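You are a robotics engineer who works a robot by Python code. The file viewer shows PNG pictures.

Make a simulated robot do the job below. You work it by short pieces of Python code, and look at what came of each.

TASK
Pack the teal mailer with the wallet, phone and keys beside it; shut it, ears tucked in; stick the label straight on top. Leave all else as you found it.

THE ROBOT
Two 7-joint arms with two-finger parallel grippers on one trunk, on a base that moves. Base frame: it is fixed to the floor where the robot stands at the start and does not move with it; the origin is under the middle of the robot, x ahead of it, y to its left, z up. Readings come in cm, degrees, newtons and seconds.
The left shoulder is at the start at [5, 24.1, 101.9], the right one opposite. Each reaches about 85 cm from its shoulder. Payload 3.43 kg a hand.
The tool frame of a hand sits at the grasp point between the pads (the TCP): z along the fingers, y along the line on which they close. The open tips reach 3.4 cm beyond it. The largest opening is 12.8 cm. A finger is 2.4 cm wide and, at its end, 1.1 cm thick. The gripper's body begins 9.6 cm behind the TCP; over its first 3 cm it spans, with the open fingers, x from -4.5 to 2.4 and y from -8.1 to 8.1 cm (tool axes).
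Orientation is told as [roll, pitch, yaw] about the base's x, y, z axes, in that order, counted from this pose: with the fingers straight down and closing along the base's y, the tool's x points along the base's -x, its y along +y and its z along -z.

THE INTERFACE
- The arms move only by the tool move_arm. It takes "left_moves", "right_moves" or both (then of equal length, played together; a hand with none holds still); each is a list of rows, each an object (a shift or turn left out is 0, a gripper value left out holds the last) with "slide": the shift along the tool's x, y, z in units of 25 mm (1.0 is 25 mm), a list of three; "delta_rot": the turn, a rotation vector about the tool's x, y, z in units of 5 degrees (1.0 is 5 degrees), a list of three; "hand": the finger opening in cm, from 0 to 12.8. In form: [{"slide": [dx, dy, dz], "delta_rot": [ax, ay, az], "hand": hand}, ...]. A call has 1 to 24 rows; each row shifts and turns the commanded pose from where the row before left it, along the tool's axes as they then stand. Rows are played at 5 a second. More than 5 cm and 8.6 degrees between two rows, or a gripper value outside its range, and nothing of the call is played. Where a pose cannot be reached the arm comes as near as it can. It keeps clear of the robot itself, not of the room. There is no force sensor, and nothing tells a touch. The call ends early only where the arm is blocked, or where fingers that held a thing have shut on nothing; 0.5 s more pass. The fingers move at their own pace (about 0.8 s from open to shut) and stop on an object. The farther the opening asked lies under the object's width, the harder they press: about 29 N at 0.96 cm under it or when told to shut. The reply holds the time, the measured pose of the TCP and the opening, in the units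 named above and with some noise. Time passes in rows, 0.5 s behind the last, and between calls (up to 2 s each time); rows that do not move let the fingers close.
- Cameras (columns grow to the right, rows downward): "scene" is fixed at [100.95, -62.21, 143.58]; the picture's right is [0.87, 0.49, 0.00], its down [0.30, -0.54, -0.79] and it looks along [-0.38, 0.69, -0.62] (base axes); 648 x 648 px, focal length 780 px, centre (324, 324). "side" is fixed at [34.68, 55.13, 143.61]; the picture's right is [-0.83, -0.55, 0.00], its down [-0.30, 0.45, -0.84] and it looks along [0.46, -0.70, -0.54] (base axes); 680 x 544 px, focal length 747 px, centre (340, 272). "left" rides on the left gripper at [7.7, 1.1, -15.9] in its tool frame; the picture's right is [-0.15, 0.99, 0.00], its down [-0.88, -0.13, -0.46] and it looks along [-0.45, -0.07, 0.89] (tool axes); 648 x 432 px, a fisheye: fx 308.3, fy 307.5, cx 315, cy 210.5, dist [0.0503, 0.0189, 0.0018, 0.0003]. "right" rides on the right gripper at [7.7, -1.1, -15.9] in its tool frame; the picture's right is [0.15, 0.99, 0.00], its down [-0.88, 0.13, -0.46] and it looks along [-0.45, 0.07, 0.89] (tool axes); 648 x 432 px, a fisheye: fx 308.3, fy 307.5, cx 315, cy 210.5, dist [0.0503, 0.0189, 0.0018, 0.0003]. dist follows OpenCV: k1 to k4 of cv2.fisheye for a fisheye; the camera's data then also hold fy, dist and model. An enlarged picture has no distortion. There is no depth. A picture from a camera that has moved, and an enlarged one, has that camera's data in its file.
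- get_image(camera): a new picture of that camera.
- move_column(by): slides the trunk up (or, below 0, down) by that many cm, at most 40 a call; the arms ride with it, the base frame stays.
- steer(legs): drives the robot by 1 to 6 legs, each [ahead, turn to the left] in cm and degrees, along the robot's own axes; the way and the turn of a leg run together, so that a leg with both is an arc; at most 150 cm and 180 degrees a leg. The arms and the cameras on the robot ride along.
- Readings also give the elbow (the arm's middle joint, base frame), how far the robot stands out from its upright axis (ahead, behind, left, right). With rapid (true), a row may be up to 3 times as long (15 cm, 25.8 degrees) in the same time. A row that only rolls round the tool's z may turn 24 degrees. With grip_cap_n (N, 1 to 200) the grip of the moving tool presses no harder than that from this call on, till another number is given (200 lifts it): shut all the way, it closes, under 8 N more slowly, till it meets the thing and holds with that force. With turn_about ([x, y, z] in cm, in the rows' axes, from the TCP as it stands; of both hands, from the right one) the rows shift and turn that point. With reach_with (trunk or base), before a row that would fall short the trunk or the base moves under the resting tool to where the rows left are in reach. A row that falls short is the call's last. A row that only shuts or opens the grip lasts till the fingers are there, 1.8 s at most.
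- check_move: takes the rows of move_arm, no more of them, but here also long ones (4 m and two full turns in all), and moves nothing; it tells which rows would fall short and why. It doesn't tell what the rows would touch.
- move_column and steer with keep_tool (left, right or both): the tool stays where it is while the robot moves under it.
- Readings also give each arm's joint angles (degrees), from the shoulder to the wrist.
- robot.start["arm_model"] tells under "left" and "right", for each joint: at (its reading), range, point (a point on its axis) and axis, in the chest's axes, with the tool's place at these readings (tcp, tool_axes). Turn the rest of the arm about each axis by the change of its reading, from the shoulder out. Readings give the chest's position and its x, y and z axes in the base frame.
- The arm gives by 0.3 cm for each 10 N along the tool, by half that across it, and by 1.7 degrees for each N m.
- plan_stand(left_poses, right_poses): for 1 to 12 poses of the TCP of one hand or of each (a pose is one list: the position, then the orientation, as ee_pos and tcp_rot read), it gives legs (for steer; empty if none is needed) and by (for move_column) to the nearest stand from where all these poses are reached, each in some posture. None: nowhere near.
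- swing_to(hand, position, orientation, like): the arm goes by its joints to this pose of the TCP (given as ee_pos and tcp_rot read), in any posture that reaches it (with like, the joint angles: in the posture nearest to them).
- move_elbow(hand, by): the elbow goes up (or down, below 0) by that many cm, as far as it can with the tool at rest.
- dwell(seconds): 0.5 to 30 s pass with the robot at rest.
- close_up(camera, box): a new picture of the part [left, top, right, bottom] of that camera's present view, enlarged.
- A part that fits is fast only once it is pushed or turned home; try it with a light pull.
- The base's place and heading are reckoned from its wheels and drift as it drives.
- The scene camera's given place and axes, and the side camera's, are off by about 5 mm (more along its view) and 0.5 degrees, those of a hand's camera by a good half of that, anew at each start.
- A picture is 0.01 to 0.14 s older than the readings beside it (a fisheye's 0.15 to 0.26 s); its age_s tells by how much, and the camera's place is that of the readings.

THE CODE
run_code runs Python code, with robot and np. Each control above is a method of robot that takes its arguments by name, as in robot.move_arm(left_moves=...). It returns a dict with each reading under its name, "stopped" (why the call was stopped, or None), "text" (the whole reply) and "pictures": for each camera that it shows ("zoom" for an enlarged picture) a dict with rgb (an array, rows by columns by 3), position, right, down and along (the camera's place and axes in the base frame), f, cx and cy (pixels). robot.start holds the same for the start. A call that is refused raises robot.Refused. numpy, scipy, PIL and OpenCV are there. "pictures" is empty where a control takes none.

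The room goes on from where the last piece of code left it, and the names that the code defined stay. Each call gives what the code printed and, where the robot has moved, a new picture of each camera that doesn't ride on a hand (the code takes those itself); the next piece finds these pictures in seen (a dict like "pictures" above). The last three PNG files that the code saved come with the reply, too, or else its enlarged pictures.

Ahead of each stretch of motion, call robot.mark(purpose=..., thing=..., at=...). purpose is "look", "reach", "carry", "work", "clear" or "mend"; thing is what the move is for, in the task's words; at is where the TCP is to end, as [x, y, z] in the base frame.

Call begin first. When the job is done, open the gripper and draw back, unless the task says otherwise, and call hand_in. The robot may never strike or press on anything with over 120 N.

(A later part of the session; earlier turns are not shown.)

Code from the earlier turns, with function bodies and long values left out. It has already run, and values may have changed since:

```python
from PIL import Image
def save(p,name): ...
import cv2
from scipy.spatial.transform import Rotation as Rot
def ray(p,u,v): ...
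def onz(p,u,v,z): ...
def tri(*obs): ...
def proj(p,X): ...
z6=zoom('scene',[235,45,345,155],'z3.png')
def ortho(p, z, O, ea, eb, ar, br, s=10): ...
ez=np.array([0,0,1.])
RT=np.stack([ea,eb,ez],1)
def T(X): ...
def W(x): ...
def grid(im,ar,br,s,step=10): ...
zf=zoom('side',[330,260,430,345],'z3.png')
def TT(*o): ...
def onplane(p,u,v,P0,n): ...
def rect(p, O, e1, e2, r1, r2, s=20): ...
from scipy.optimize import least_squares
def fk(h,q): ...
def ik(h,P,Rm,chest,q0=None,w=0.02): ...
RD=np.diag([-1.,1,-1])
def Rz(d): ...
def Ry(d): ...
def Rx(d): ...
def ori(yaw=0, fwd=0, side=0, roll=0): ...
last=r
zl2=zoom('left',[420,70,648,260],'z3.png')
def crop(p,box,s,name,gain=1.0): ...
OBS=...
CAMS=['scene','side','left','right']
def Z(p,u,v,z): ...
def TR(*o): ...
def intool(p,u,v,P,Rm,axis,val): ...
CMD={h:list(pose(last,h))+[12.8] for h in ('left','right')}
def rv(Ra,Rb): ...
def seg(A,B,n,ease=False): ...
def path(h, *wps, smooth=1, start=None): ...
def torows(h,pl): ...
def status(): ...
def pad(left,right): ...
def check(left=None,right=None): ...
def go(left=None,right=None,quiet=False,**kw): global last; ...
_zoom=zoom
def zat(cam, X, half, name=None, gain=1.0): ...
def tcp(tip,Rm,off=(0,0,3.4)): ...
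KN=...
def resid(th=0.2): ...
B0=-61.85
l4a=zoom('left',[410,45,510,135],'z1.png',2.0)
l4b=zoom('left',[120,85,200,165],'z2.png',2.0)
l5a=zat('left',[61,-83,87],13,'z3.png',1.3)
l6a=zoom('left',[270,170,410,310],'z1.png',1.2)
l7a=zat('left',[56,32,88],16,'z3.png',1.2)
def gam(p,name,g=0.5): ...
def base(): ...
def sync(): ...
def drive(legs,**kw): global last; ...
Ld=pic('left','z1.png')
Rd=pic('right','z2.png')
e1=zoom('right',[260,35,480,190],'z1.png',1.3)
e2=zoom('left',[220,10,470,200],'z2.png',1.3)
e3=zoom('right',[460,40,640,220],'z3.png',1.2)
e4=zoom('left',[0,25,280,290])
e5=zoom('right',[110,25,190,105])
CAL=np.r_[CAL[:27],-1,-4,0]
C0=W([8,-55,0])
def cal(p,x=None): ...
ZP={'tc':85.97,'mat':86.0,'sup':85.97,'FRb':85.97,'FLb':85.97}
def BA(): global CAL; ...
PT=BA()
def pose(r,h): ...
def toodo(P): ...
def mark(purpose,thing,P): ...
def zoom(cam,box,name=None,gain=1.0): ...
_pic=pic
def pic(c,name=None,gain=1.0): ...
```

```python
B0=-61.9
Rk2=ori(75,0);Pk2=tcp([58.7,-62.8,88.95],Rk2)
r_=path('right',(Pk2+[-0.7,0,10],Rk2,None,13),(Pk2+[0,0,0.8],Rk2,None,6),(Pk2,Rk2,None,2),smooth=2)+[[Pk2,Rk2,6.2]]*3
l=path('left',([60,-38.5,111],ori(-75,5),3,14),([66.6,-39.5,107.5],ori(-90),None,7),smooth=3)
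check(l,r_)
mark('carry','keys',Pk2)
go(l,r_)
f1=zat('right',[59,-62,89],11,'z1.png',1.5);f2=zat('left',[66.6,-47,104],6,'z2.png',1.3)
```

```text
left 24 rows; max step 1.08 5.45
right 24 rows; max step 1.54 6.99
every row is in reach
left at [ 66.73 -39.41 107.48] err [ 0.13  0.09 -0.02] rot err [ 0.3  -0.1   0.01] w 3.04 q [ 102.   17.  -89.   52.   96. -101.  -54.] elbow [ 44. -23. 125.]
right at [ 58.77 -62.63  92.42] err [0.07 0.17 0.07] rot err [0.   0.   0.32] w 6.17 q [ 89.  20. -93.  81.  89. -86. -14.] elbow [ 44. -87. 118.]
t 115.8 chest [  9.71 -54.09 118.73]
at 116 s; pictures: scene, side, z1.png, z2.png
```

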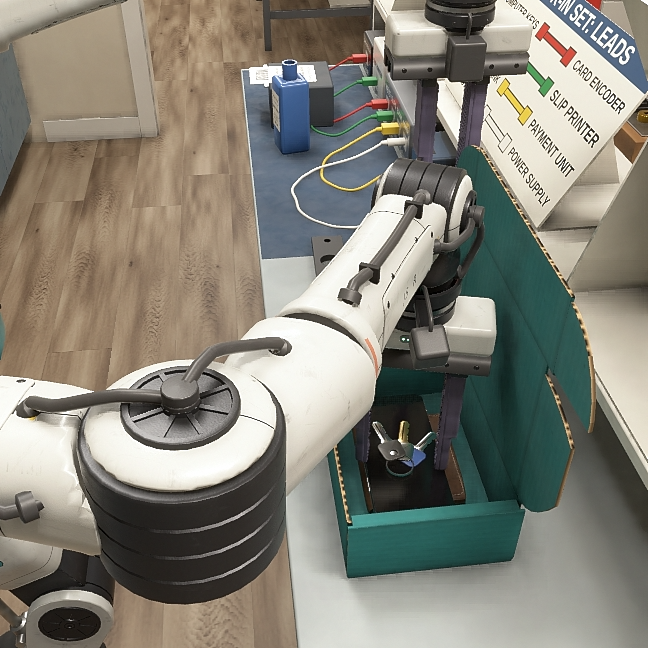

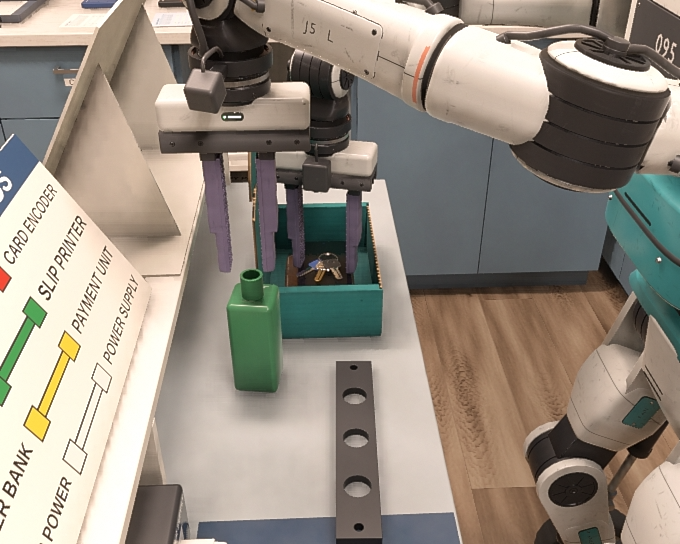

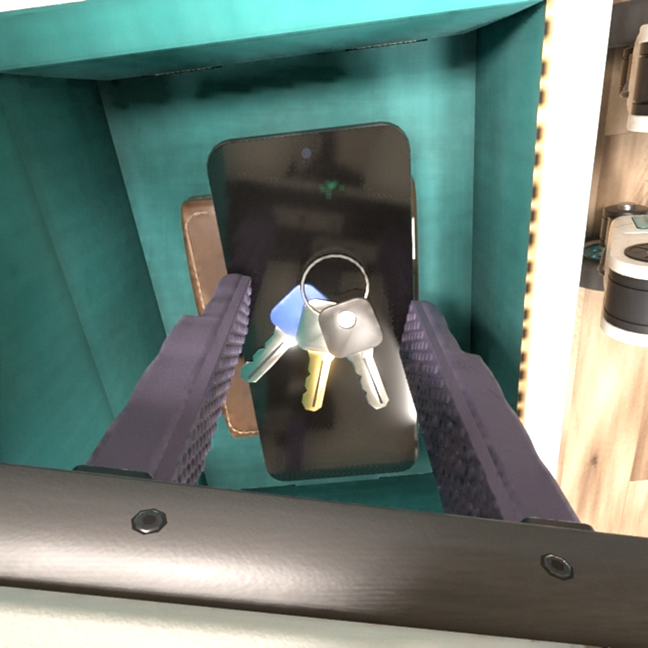

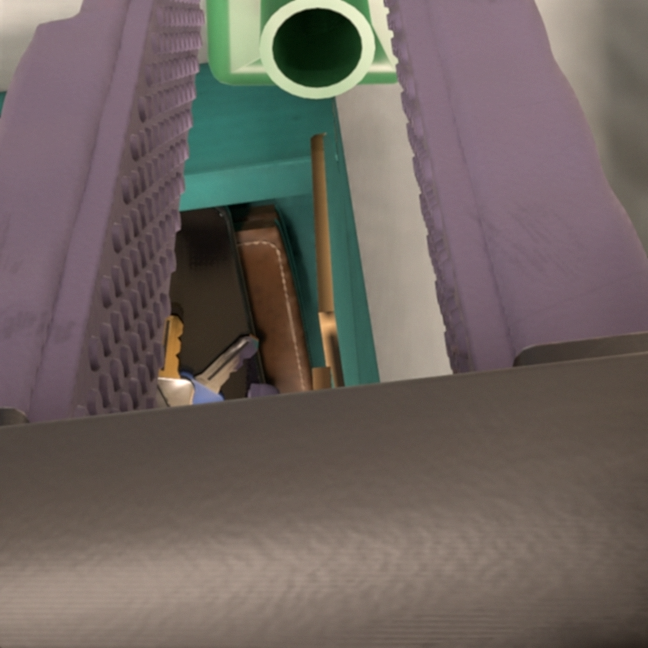

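```python
SG={'left':1,'right':-1}
BOX=dict(O=np.array([66.62,B0,93.05]),yaw=0.25)
def BX(P,Rm=None):
    Rb=Rz(BOX['yaw']);X=BOX['O']+Rb@np.array(P,float)
    return X if Rm is None else (X,Rb@Rm)
def fork(h,phi,beta,g,r=2.6,dz=0,n0=None):
    sg=SG[h];f=np.radians(phi);b=np.radians(beta)
    d=np.array([-np.sin(f),sg*np.cos(f),0]);n=np.array([np.cos(f),sg*np.sin(f),0])
    z=-ez*np.cos(b)-n*np.sin(b);n2=n*np.cos(b)-ez*np.sin(b)
    P=np.array([0,sg*10.83,14.95+dz])+d*r+n2*((0.15-g/2) if n0 is None else n0)+z*2.3
    return [*BX(P,np.stack([d,np.cross(z,d),z],1)),g]
LL=14.5
def pinch(h,th,psi,g,gam=0,t0=2.2,r=2.0,du=0):
    sg=SG[h];t=np.radians(th);k=np.radians(th-psi)
    F=LL*np.array([-np.cos(t),0,np.sin(t)]);ef=np.array([-np.cos(k),0,np.sin(k)]);m=np.array([-np.sin(k),0,-np.cos(k)])
    Rm=ori(0,90-th+psi-gam)
    return [*BX(tcp(F+t0*ef+r*m+[0,sg*(10.83+du),0],Rm),Rm),g]
def seq(h,gam):
    s=[] if h=='left' else [[Pk2+[-0.5,0,10],Rk2,6.2],[np.array([60,-82,106.]),ori(85),3]]
    s=[CMD[h]]*(2-len(s))+s
    s+=[fork(h,0,0,3,r=9,n0=0),fork(h,0,0,1.8),fork(h,60,10,1.8),fork(h,112,11,1.8),fork(h,90,0,1.8),pinch(h,90,0,0)]
    s+=[pinch(h,a,b,0,gam) for a,b in [(70,0),(50,0),(30,0),(15,0),(2,0),(0,12),(0,25),(0,33)]]
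    return s
for gam in (0,20):
    print(robot.check_move(left_moves=torows('left',seq('left',gam)),right_moves=torows('right',seq('right',gam)))['text'])
```

```text
left hand would fall short: row 12, 13, 14, 15, 16 (row 12: the arm would meet the robot's body; short by 1.2 cm and 3.0 degrees; the last pose is in reach with the trunk moved by -15.0 cm; with reach_with the robot looks for a place from which the rows are in reach)
right hand would fall short: row 11, 12, 13, 14, 15, 16 (row 11: joint 4 at its end (1 is at the shoulder); short by 5.0 cm and 14.0 degrees; another posture of the arm reaches the last pose; with reach_with the robot looks for a place from which the rows are in reach)
left hand would fall short: row 14, 15, 16 (row 14: the arm would meet the robot's body; short by 1.7 cm and 13.0 degrees; the last pose is in reach with the trunk moved by -5.0 cm; with reach_with the robot looks for a place from which the rows are in reach)
right hand would fall short: row 11, 12, 13, 14, 15, 16 (row 11: joint 4 at its end (1 is at the shoulder); short by 0.3 cm and 1.0 degrees; another posture of the arm reaches the last pose; with reach_with the robot looks for a place from which the rows are in reach)
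at 116 s; pictures: scene, side
```

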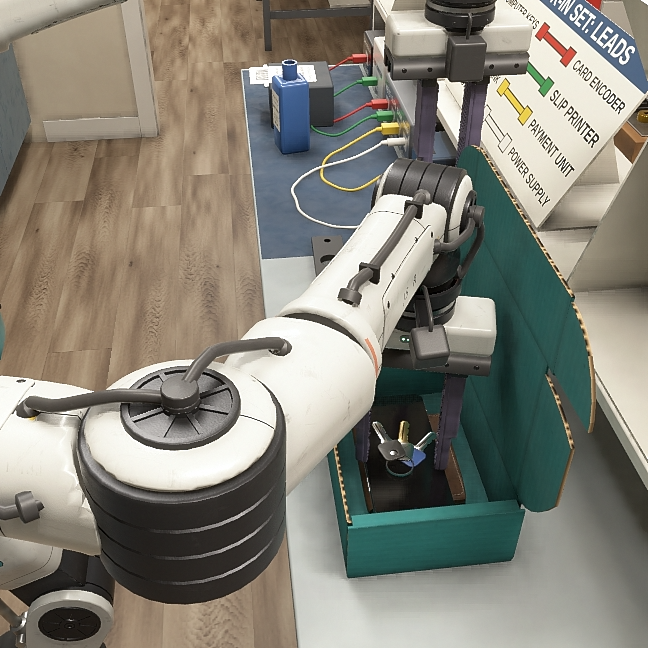

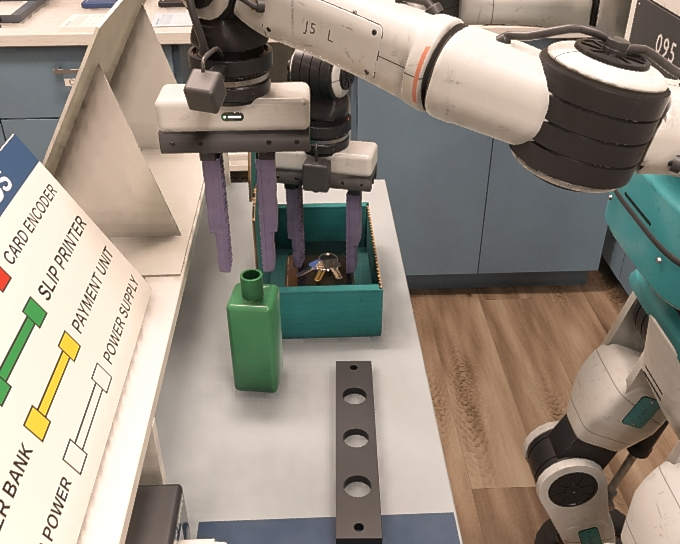

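```python
def wp(p,n): return (p[0],p[1],p[2],n)
r_=path('right',(Pk2+[-1.2,0,9],Rk2,None,4),([58.5,-81.5,107],ori(88),2.4,7),wp(fork('right',0,0,2.4,r=9.6,n0=0,dz=1),3),wp(fork('right',0,0,2.4,r=8.6,n0=0,dz=0.6),2),wp(fork('right',0,0,2.4,n0=0),4),smooth=1)
l=path('left',(None,None,None,12),wp(fork('left',0,0,2.4,r=8.6,n0=0,dz=0.8),4),wp(fork('left',0,0,2.4,n0=0),4),smooth=1)
check(l,r_)
mark('reach',"teal mailer's side wings and ears",fork('right',0,0,2.4,n0=0)[0])
go(l,r_,grip_cap_n=200)
pic('left','z1.png',1.3);pic('right','z2.png',1.2)
```

```text
left 20 rows; max step 1.51 0.06
right 20 rows; max step 2.79 1.86
every row is in reach
left at [ 66.59 -48.52 105.92] err [ 0.02 -0.05  0.22] rot err [0.3  0.   0.07] w 2.45 q [101.   3. -89.  44.  96. -99. -49.] elbow [ 45. -30. 125.]
right at [ 66.75 -75.26 105.8 ] err [0.07 0.07 0.1 ] rot err [ 0.2  -0.2   0.16] w 2.38 q [ 100.   25.  -86.   58.   94. -101.  -56.] elbow [ 43. -89. 123.]
t 120.3 chest [  9.71 -54.09 118.73]
at 120 s; pictures: scene, side, z1.png, z2.png
```

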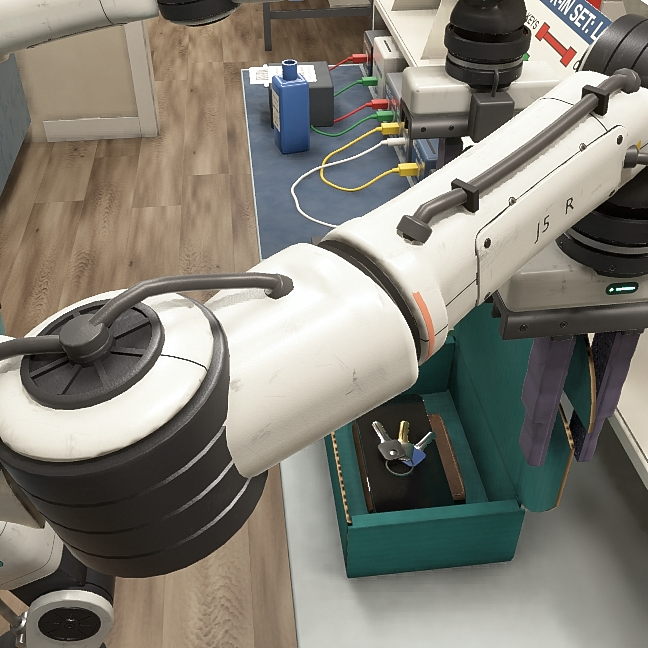

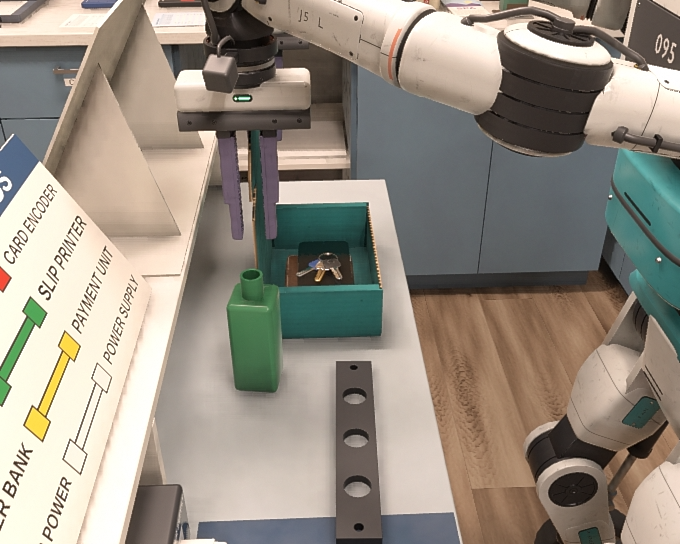

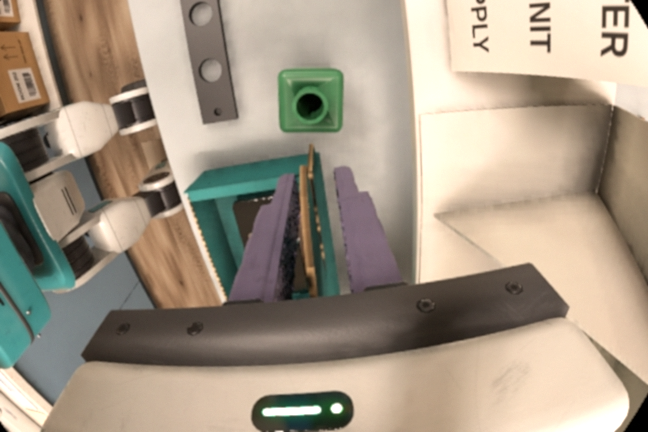

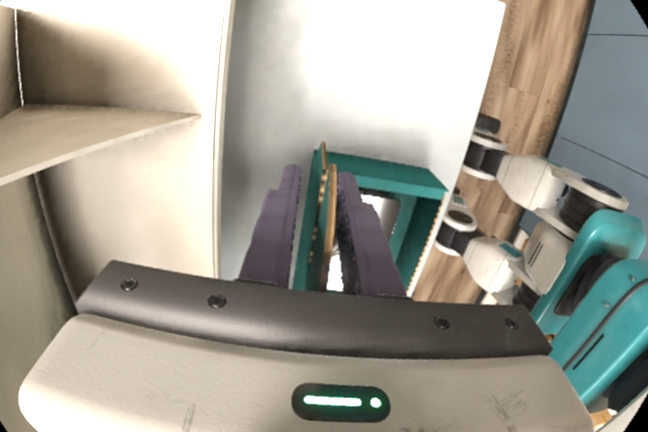

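```python
def bet(phi): return np.degrees(np.arctan(1.18*np.sin(np.radians(phi))/5.5))
pl={h:[fork(h,2,0,1.7,n0=-0.3)]+[fork(h,p,bet(p),1.7) for p in np.linspace(7,65,11)] for h in SG}
check(pl['left'],pl['right'])
mark('work',"teal mailer's side wings and ears",pl['right'][-1][0])
go(pl['left'],pl['right'])
pic('left','z1.png',1.3);pic('right','z2.png',1.2)
```

```text
left 12 rows; max step 0.69 5.93
right 12 rows; max step 0.69 5.93
every row is in reach
left at [ 63.59 -50.62 105.82] err [-0.15  0.38 -0.06] rot err [ 0.46 -0.21  0.17] w 1.84 q [100.   9. -88.  53. 106. -96.  20.] elbow [ 45. -27. 124.]
right at [ 63.98 -73.11 105.95] err [ 0.14 -0.29  0.07] rot err [-0.54 -0.03 -0.13] w 1.84 q [ 99.  29. -86.  62. 104. -99.  12.] elbow [ 43. -91. 124.]
t 123.2 chest [  9.72 -54.08 118.7 ]
at 123 s; pictures: scene, side, z1.png, z2.png
```

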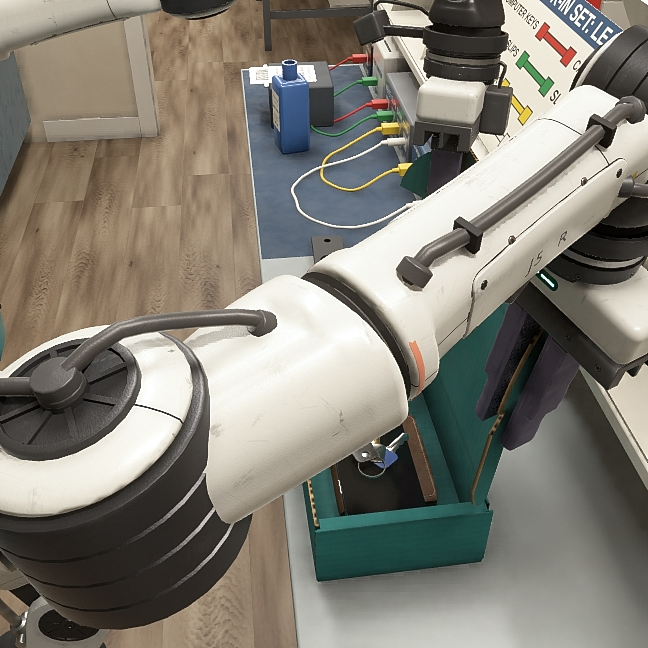

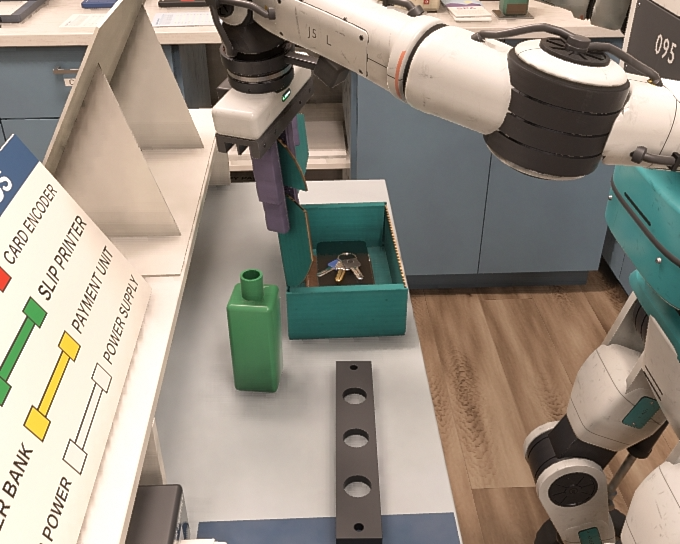

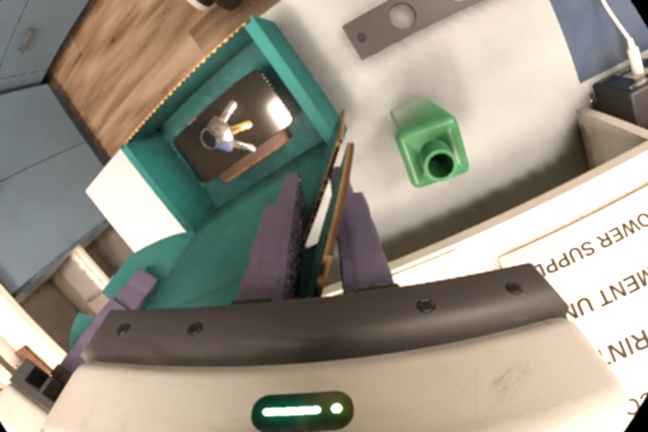

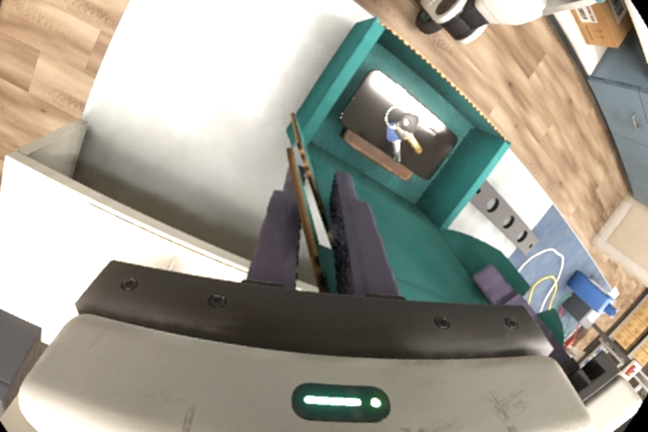

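```python
ST=dict(a=66.62,b=B0,yaw=0.25,th=90,psi=0,wl=0,wr=0,el=0,er=0,pitch=0)
WING=[(0.4,0),(0.8,1.5),(1.9,3.0),(3.6,4.6),(6.1,6.05),(12.2,6.05),(12.9,4.2),(13.3,2.2),(13.5,0)]
EAR=[(0.15,0),(0.55,6.2),(1.6,6.05),(3.1,5.45),(4.4,4.45),(5.5,3.1),(6.1,1.6),(6.4,0)]
def model(s):
    L={};t=np.radians(s['th']);k=np.radians(s['th']-s['psi'])
    el=np.array([-np.cos(t),0,np.sin(t)]);ml=np.array([-np.sin(t),0,-np.cos(t)]);ef=np.array([-np.cos(k),0,np.sin(k)]);mf=np.array([-np.sin(k),0,-np.cos(k)]);U=np.array([0,1.,0]);F=LL*el
    for sg,c in ((1,'l'),(-1,'r')):
        L['side'+c]=[[-14.37,sg*11.35,-0.1],[0.03,sg*11.35,-0.1],[0.03,sg*11.3,-7.08],[-14.37,sg*11.3,-7.08],[-14.37,sg*11.35,-0.1]]
        L['in'+c]=[[-13.97,sg*10.0,-0.1],[-0.3,sg*10.0,-0.1]]
        w=np.radians(s['w'+c]);L['wing'+c]=[el*x+sg*U*(9.65+y*np.cos(w))+ml*y*np.sin(w) for x,y in WING+WING[:1]]
        w=np.radians(s['e'+c]);L['ear'+c]=[F+ef*x+sg*U*(10.83+y*np.cos(w))+mf*y*np.sin(w) for x,y in EAR+EAR[:1]]
    L['front']=[[-14.37,10.49,-7.08],[-14.37,10.49,-0.35],[-14.37,-10.49,-0.35],[-14.37,-10.49,-7.08]]
    L['flap']=[F+U*10.83,F+U*10.83+6.85*ef,F-U*10.83+6.85*ef,F-U*10.83,F+U*10.83]
    L['hinge']=[U*10.5,-U*10.5]
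    piv=np.array([-14.37 if s['pitch']>0 else 0,0,-7.08])
    return {n:((np.array(v,float)-piv)@Ry(-s['pitch']).T+piv)@Rz(s['yaw']).T+[s['a'],s['b'],93.05] for n,v in L.items()}
def overlay(p,name=None,s=None,gain=1.3,scale=1):
    im=np.clip(p['rgb']*float(gain),0,255).astype(np.uint8);q=cal(p)
    if scale!=1: im=cv2.resize(im,None,fx=scale,fy=scale,interpolation=cv2.INTER_CUBIC)
    for n,v in model(s or ST).items():
        pts=np.array([proj(q,W(v[i]*(1-f)+v[i+1]*f)) for i in range(len(v)-1) for f in np.linspace(0,1,6)])
        cv2.polylines(im,[np.round(((pts+0.5)*scale-0.5)*16).astype(np.int32)],False,(255,40,40) if n[:3] in('win','ear') else (255,255,0),1,cv2.LINE_AA,4)
    if name: Image.fromarray(im).save(name)
    return im
def fitbox(obs,keys):
    # obs: (picture,u,v,line name,index)
    x0=np.array([ST[k] for k in keys],float);cs=[cal(o[0]) for o in obs]
    def f(x):
        M=model(dict(ST,**dict(zip(keys,x))));res=[(x-x0)*0.002]
        for q,(p,u,v,n,i) in zip(cs,obs):
            P=W(M[n][i]);res.append((proj(q,P)-[u,v])/q['f']*np.linalg.norm(P-q['position']))
        return np.concatenate(res)
    s=least_squares(f,x0,loss='soft_l1',f_scale=0.15);ST.update({k:float(v) for k,v in zip(keys,s.x)})
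    print({k:round(v,2) for k,v in ST.items()},'res',np.linalg.norm(s.fun[len(keys):].reshape(-1,2),axis=1))
g1=zoom('side',[200,90,440,345],'z1.png',1.2);g2=zoom('scene',[290,300,610,600],'z2.png',1.2);gL=pic('left');gR=pic('right');gS=pic('scene');gD=pic('side')
ST.update(wl=65,wr=65,el=65,er=65,a=63.5,th=100)
fitbox([(gL,246,24,'sidel',0),(gL,121,148,'sider',0),(gR,384,27,'sider',0),(gR,511,144,'sidel',0),(gR,377,17,'sider',3),(gS,318,581,'sider',3),(gS,484,561,'sider',2),(gS,493,510,'sider',1),(gD,406,333,'sidel',3),(gD,289,338,'sidel',2),(gD,408,290,'sidel',0),
 (gL,344,111,'wingl',4),(gL,350,144,'earl',1),(gR,293,113,'wingr',4),(gR,290,148,'earr',1),(gD,307,189,'earl',1)],['a','b','yaw','th','psi','wl','wr','el','er'])
Image.fromarray(np.hstack([overlay(g1)[:540],overlay(g2)[:540]])).save('z3.png')
```

```text
{'a': 63.91, 'b': -61.66, 'yaw': 1.08, 'th': 95.61, 'psi': -2.54, 'wl': 40.12, 'wr': 41.21, 'el': 44.6, 'er': 45.07, 'pitch': 0} res [1.23 0.15 1.34 0.26 2.91 0.08 0.23 0.18 0.39 0.2  0.22 0.09 0.02 0.04
 0.08 0.05]
at 123 s; pictures: z1.png, z2.png, z3.png
```

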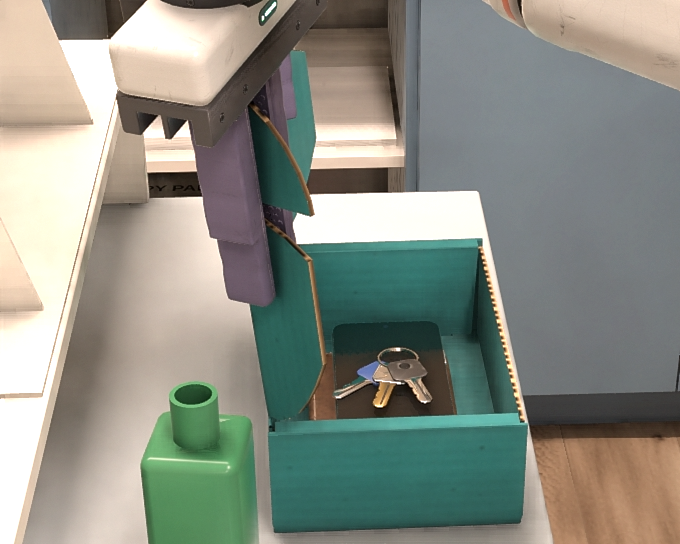

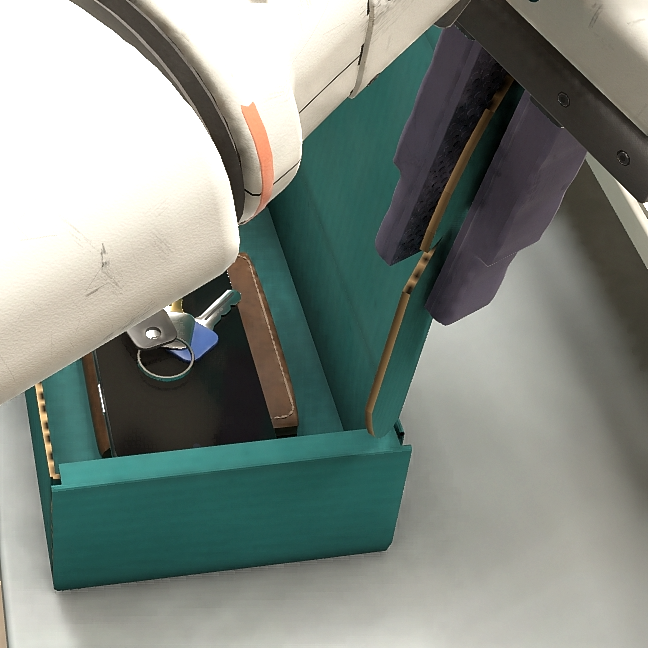

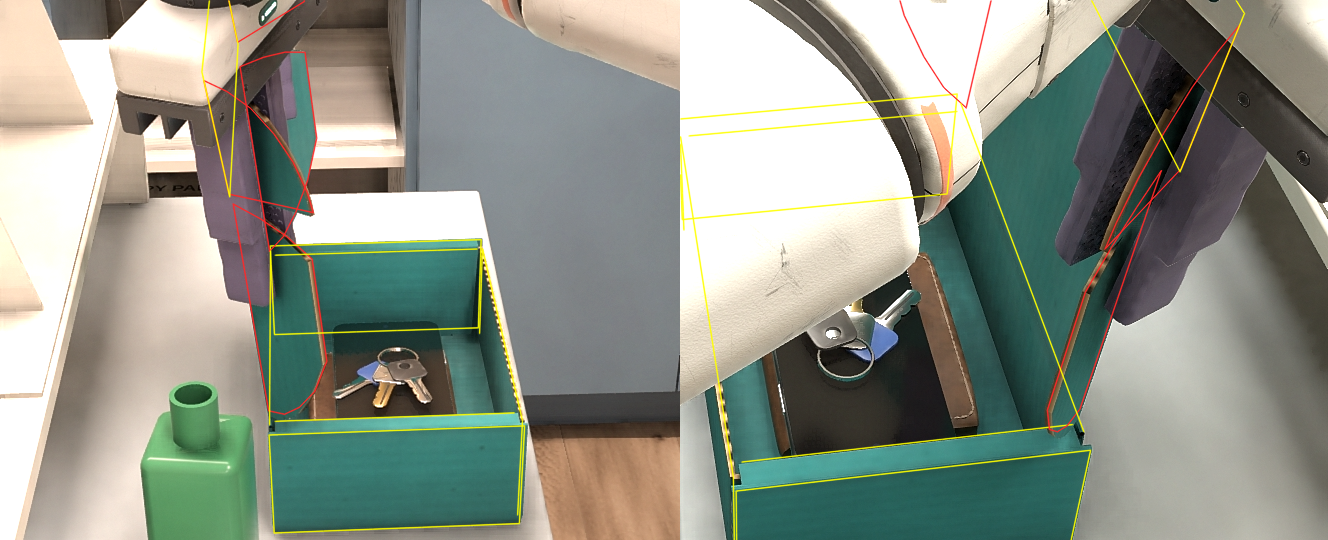

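```python
mark('mend',"teal mailer's side wings and ears",CMD['right'][0])
go(path('left',(None,None,4.6,2)),path('right',(None,None,4.6,2)))
gL=pic('left');gR=pic('right');g1=zoom('side',[200,90,440,345]);g2=zoom('scene',[290,300,610,600])
g3=zoom('left',[210,0,450,300],'z1.png',1.3);g4=zoom('right',[190,0,430,300],'z2.png',1.3)
Image.fromarray(np.hstack([overlay(g1)[:540],overlay(g2)[:540]])).save('z3.png')
```

```text
left at [ 63.81 -50.85 105.74] err [ 0.07  0.16 -0.14] rot err [-0.08 -0.18 -0.03] w 4.59 q [100.   9. -88.  52. 106. -95.  20.] elbow [ 45. -27. 124.]
right at [ 64.03 -72.79 105.86] err [ 0.2   0.03 -0.02] rot err [-0.05 -0.13  0.27] w 4.61 q [ 99.  29. -86.  63. 104. -99.  12.] elbow [ 43. -91. 123.]
t 124.1 chest [  9.71 -54.09 118.7 ]
at 124 s; pictures: scene, side, z1.png, z2.png, z3.png
```

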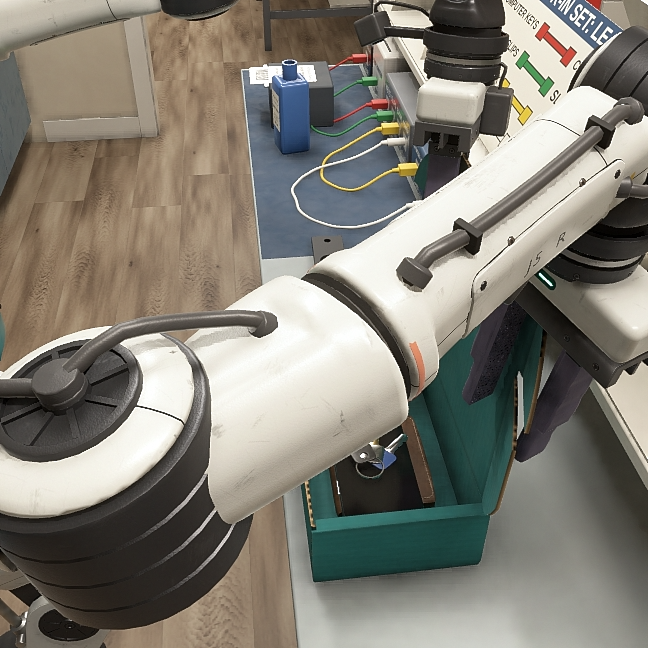

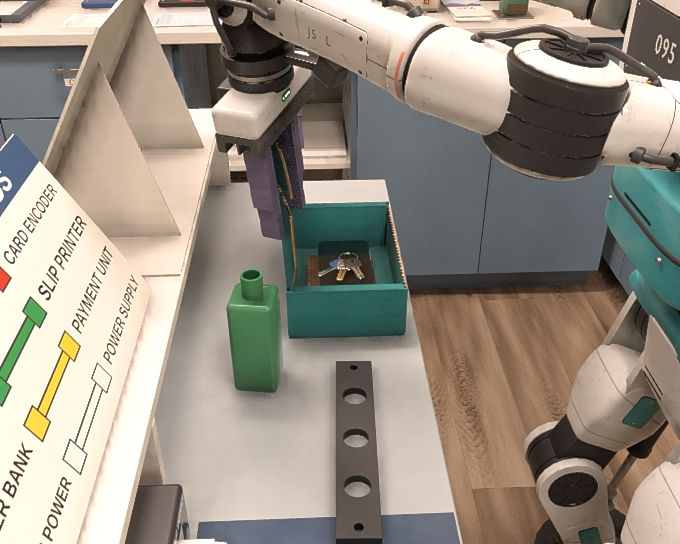

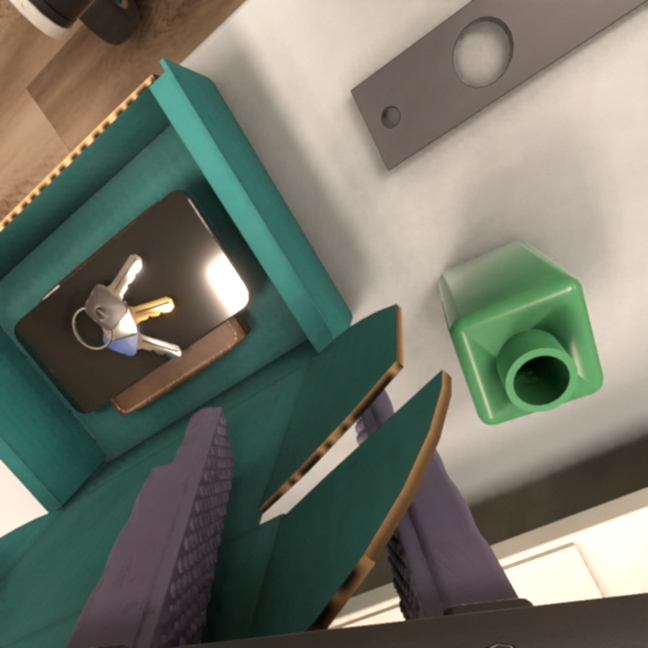

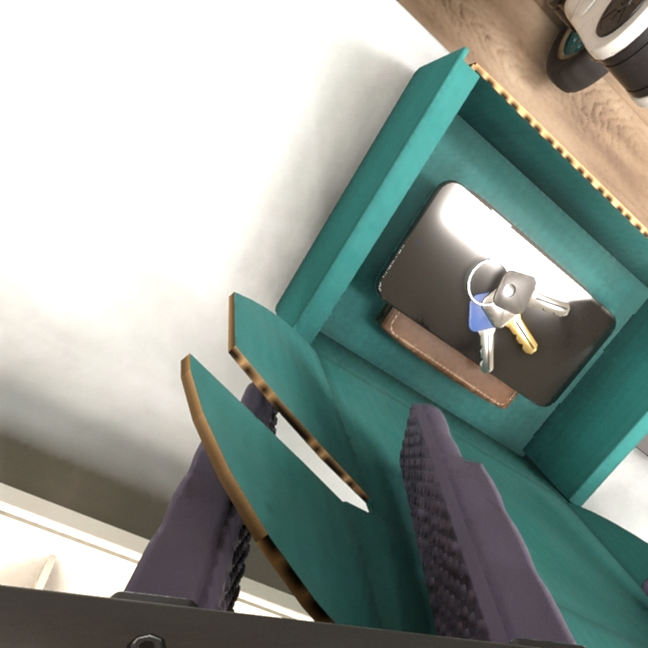

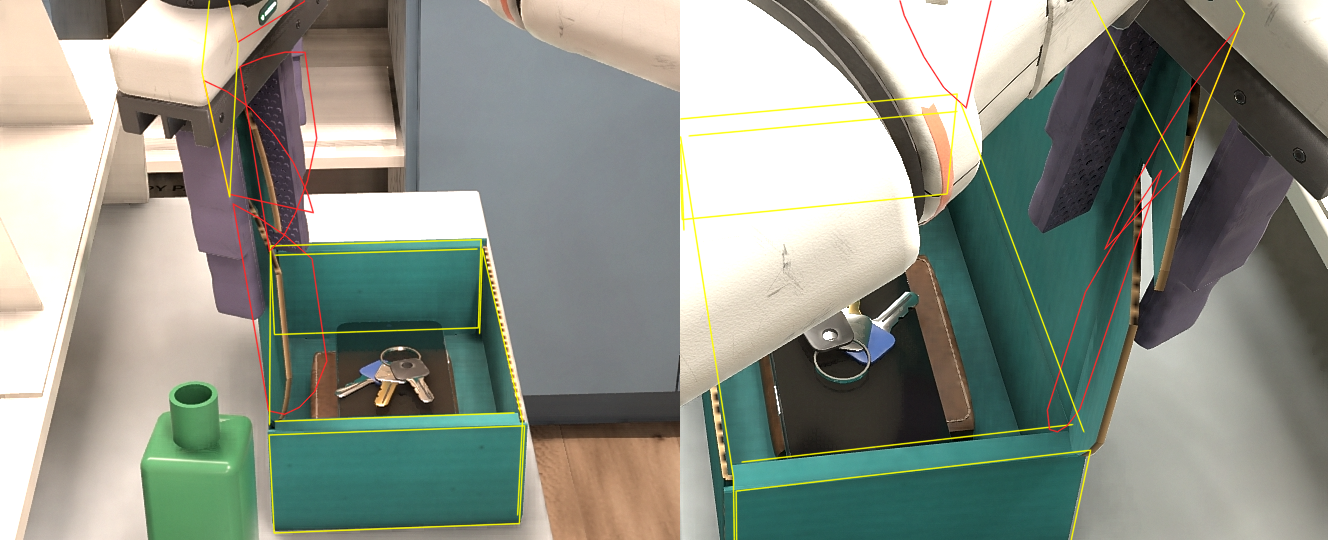

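```python
fitbox([(g3,164,59,'sidel',0),(g3,322,353,'sidel',1),(g3,53,512,'sider',1),(g4,466,48,'sider',0),(g4,577,505,'sidel',1),(g1,524,523,'sidel',3),(g1,276,532,'sidel',2),(g1,529,423,'sidel',0),(g2,53,591,'sider',3),(g2,387,549,'sider',2),
(g3,398,306,'wingl',4),(g3,399,366,'wingl',5),(g3,261,510,'wingl',8),(g3,446,373,'earl',1),(g3,284,515,'earl',0),(g4,232,294,'wingr',4),(g4,232,350,'wingr',5),(g4,367,500,'wingr',8),(g4,186,357,'earr',1),(g4,344,503,'earr',0),(g1,278,230,'earl',1),(g1,279,269,'wingl',5),(g2,478,290,'earr',1),(g2,455,325,'wingr',5)],['a','b','yaw','th','psi','wl','wr','el','er'])
for h in SG:
    P,Rm=pose(last,h);sg=SG[h]
    for z in (3.3,-2.2):
        X=P+Rm@[1.2,sg*2.3,z];print(h,z,X,Rz(-ST['yaw'])@(X-[ST['a'],ST['b'],93.05]))
Image.fromarray(np.hstack([overlay(g3),overlay(g4)])).save('z3.png')
```

```text
{'a': 63.58, 'b': -61.96, 'yaw': 0.61, 'th': 93.09, 'psi': -4.98, 'wl': 15.18, 'wr': 16.52, 'el': 17.45, 'er': 19.27, 'pitch': 0} res [0.17 1.13 0.28 0.24 0.24 0.14 0.2  0.06 0.34 0.5  0.07 0.1  0.01 0.07
 0.09 0.06 0.06 0.06 0.02 0.12 0.07 0.21 0.03 0.07]
left 3.3 [ 63.41 -48.87 102.06] [-0.02 13.09  9.01]
left -2.2 [ 63.83 -47.91 107.46] [ 0.41 14.05 14.41]
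right 3.3 [ 63.66 -74.78 102.18] [ -0.06 -12.82   9.13]
right -2.2 [ 64.1  -75.72 107.58] [  0.37 -13.76  14.53]
at 124 s; pictures: z3.png
```

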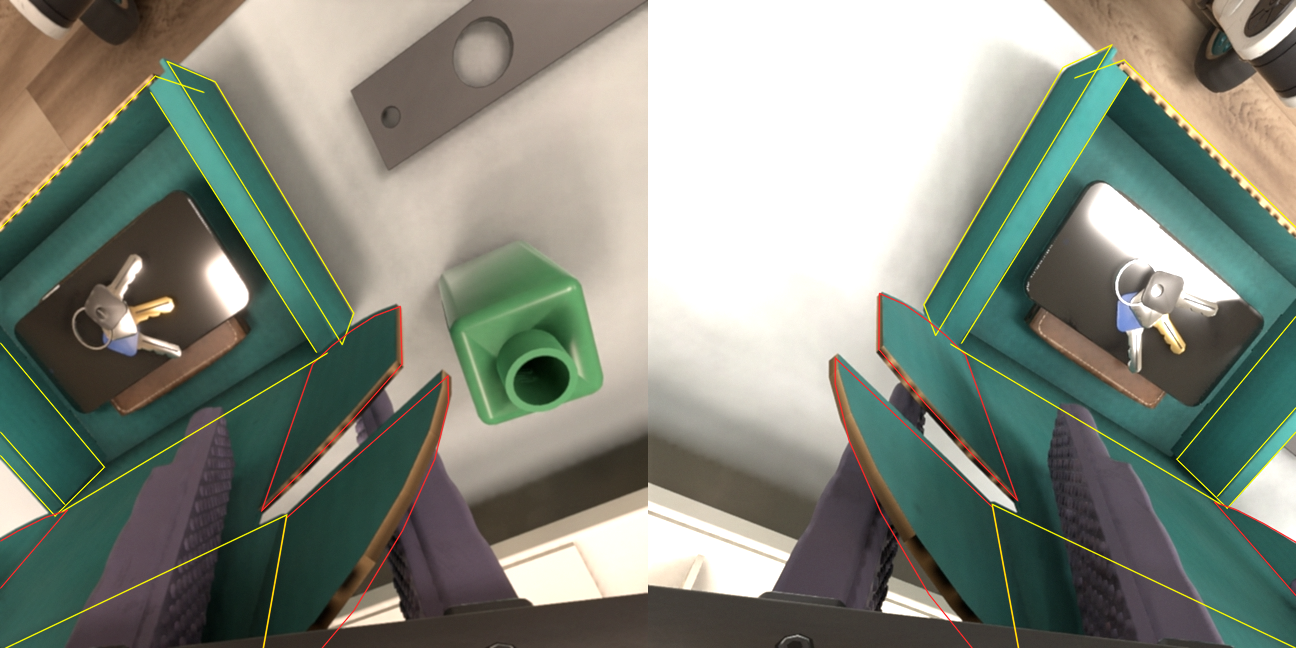

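```python
BOX.update(O=np.array([ST['a'],ST['b'],93.05]),yaw=ST['yaw'])
def fork2(h,phi,dl,beta,g,rE=4.9,da=0.5,dz=0):
    sg=SG[h];f=np.radians(phi);fh=np.radians(phi+dl);b=np.radians(beta)
    D=lambda f:np.array([-np.sin(f),sg*np.cos(f),0]);N=lambda f:np.array([np.cos(f),sg*np.sin(f),0])
    E=np.array([da,sg*10.83,14.95+dz])+rE*D(f)+0.15*N(f)
    d=D(fh);n=N(fh);z=-ez*np.cos(b)-n*np.sin(b);n2=n*np.cos(b)-ez*np.sin(b)
    return [*BX(E-1.2*d-n2*g/2+z*2.3,np.stack([d,np.cross(z,d),z],1)),g]
def sweep(h,phis):
    out=[]
    for p in phis:
        dl=np.interp(p,[18,40,90],[22,17,0]);b=np.interp(p,[60,100,120],[0,11,11]);g=1.3 if p<62 else 1.9
        out.append(fork2(h,p,dl,b,g))
    return out
pl={}
for h in SG:
    s=sweep(h,np.linspace(18,120,16));pl[h]=path(h,(s[0][0],s[0][1],3.0,4),smooth=0)+[s[0]]+s[1:]
check(pl['left'],pl['right'])
mark('work',"teal mailer's side wings and ears",pl['right'][-1][0])
go(pl['left'][:14],pl['right'][:14])
def views(gain=1.3):
    global g1,g2,g3,g4
    g1=zoom('side',[200,90,440,345]);g2=zoom('scene',[270,300,590,620]);g3=zoom('left',[120,0,480,310]);g4=zoom('right',[150,0,510,310])
    Image.fromarray(np.clip(g3['rgb']*gain,0,255).astype(np.uint8)).save('z1.png');Image.fromarray(np.clip(g4['rgb']*gain,0,255).astype(np.uint8)).save('z2.png')
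    Image.fromarray(np.vstack([np.hstack([overlay(g1)[:540,:648],overlay(g2)[54:594]]),np.hstack([overlay(g3),overlay(g4)])])).save('z3.png')
ST.update(th=92,psi=0,wl=72,wr=72,el=79,er=79);views()
```

```text
left 20 rows; max step 0.84 7.05
right 20 rows; max step 0.86 7.05
every row is in reach
left at [ 60.34 -51.22 105.83] err [0.12 0.18 0.03] rot err [ 0.27 -0.13  0.03] w 1.94 q [103.  13. -90.  69. 104. -93.  50.] elbow [ 44. -25. 125.]
right at [ 60.56 -72.83 105.88] err [ 0.1  -0.23  0.08] rot err [-0.21  0.17  0.08] w 1.93 q [100.  34. -86.  79. 101. -98.  39.] elbow [ 41. -94. 124.]
t 127.9 chest [  9.66 -54.04 118.49]
at 128 s; pictures: scene, side, z1.png, z2.png, z3.png
```

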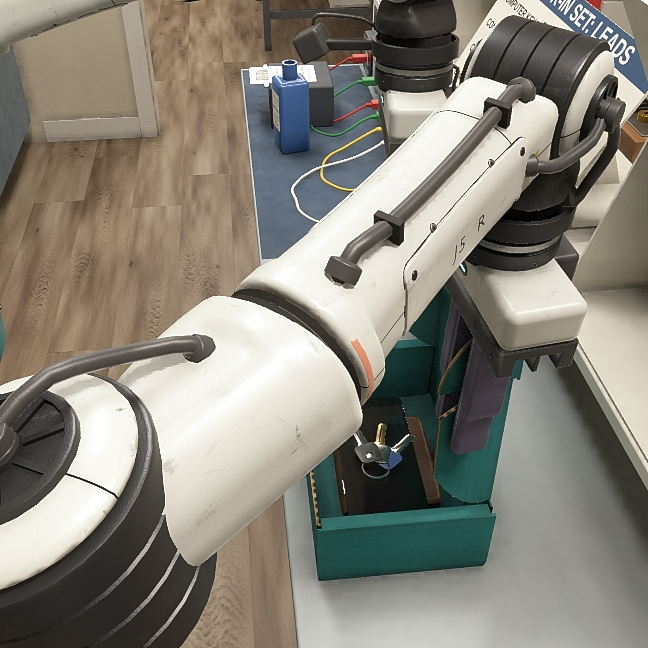

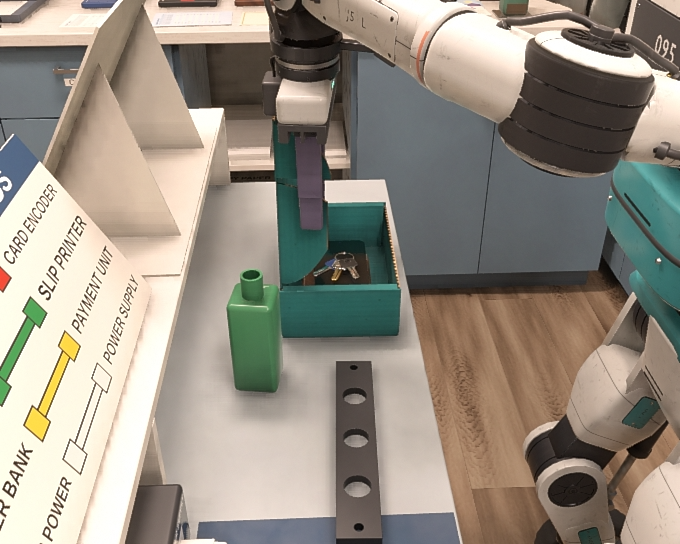

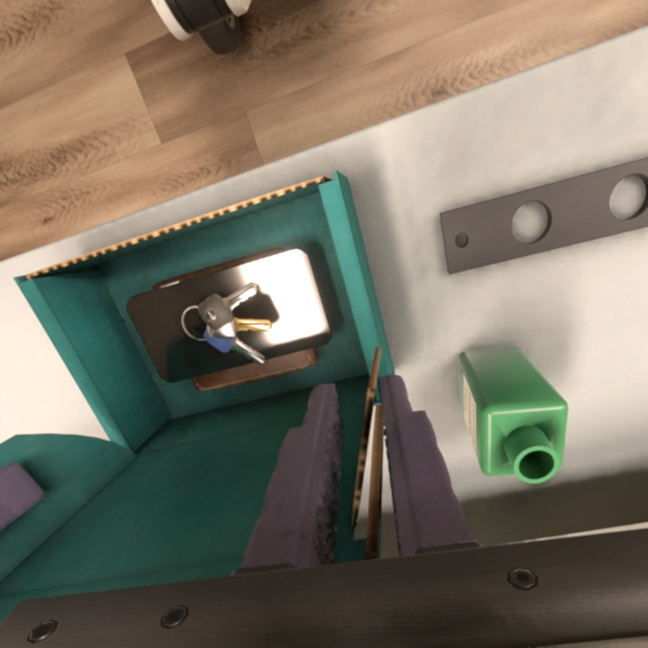

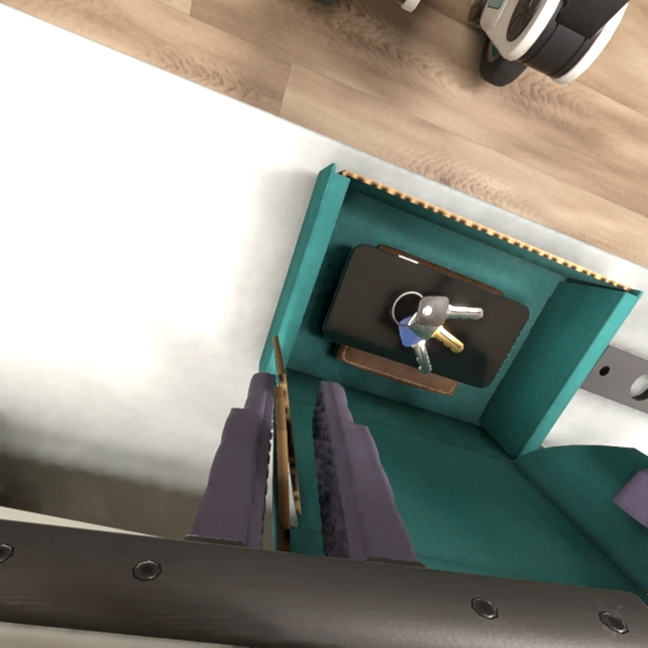

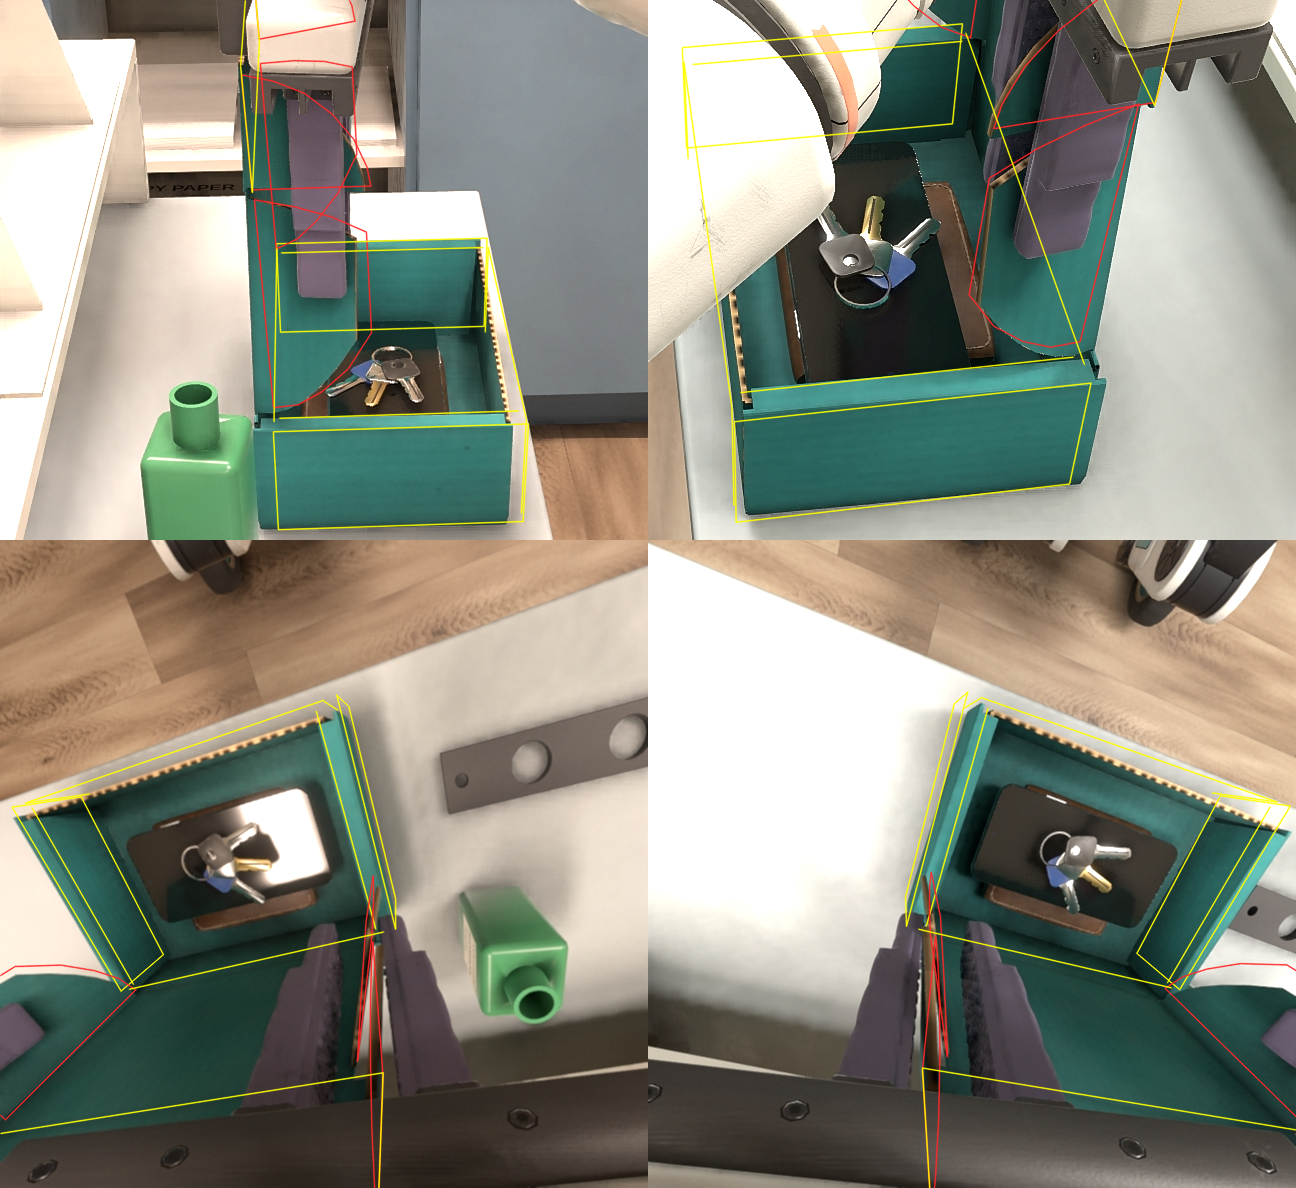

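```python
go(pl['left'][14:],pl['right'][14:])
ST.update(a=64.35,b=-61.8,yaw=-0.4,th=90,wl=119,wr=119,el=119,er=119);views()
```

```text
left at [ 61.5  -53.98 106.04] err [0.1  0.08 0.12] rot err [ 0.27 -0.07  0.  ] w 1.92 q [104.  13. -92.  72. 102. -85.  89.] elbow [ 44. -25. 126.]
right at [ 61.82 -69.9  106.04] err [0.26 0.01 0.12] rot err [-0.14 -0.04  0.1 ] w 1.95 q [101.  35. -87.  83. 100. -89.  79.] elbow [ 41. -94. 124.]
t 129.6 chest [  9.6  -53.96 118.69]
at 130 s; pictures: scene, side, z1.png, z2.png, z3.png
```

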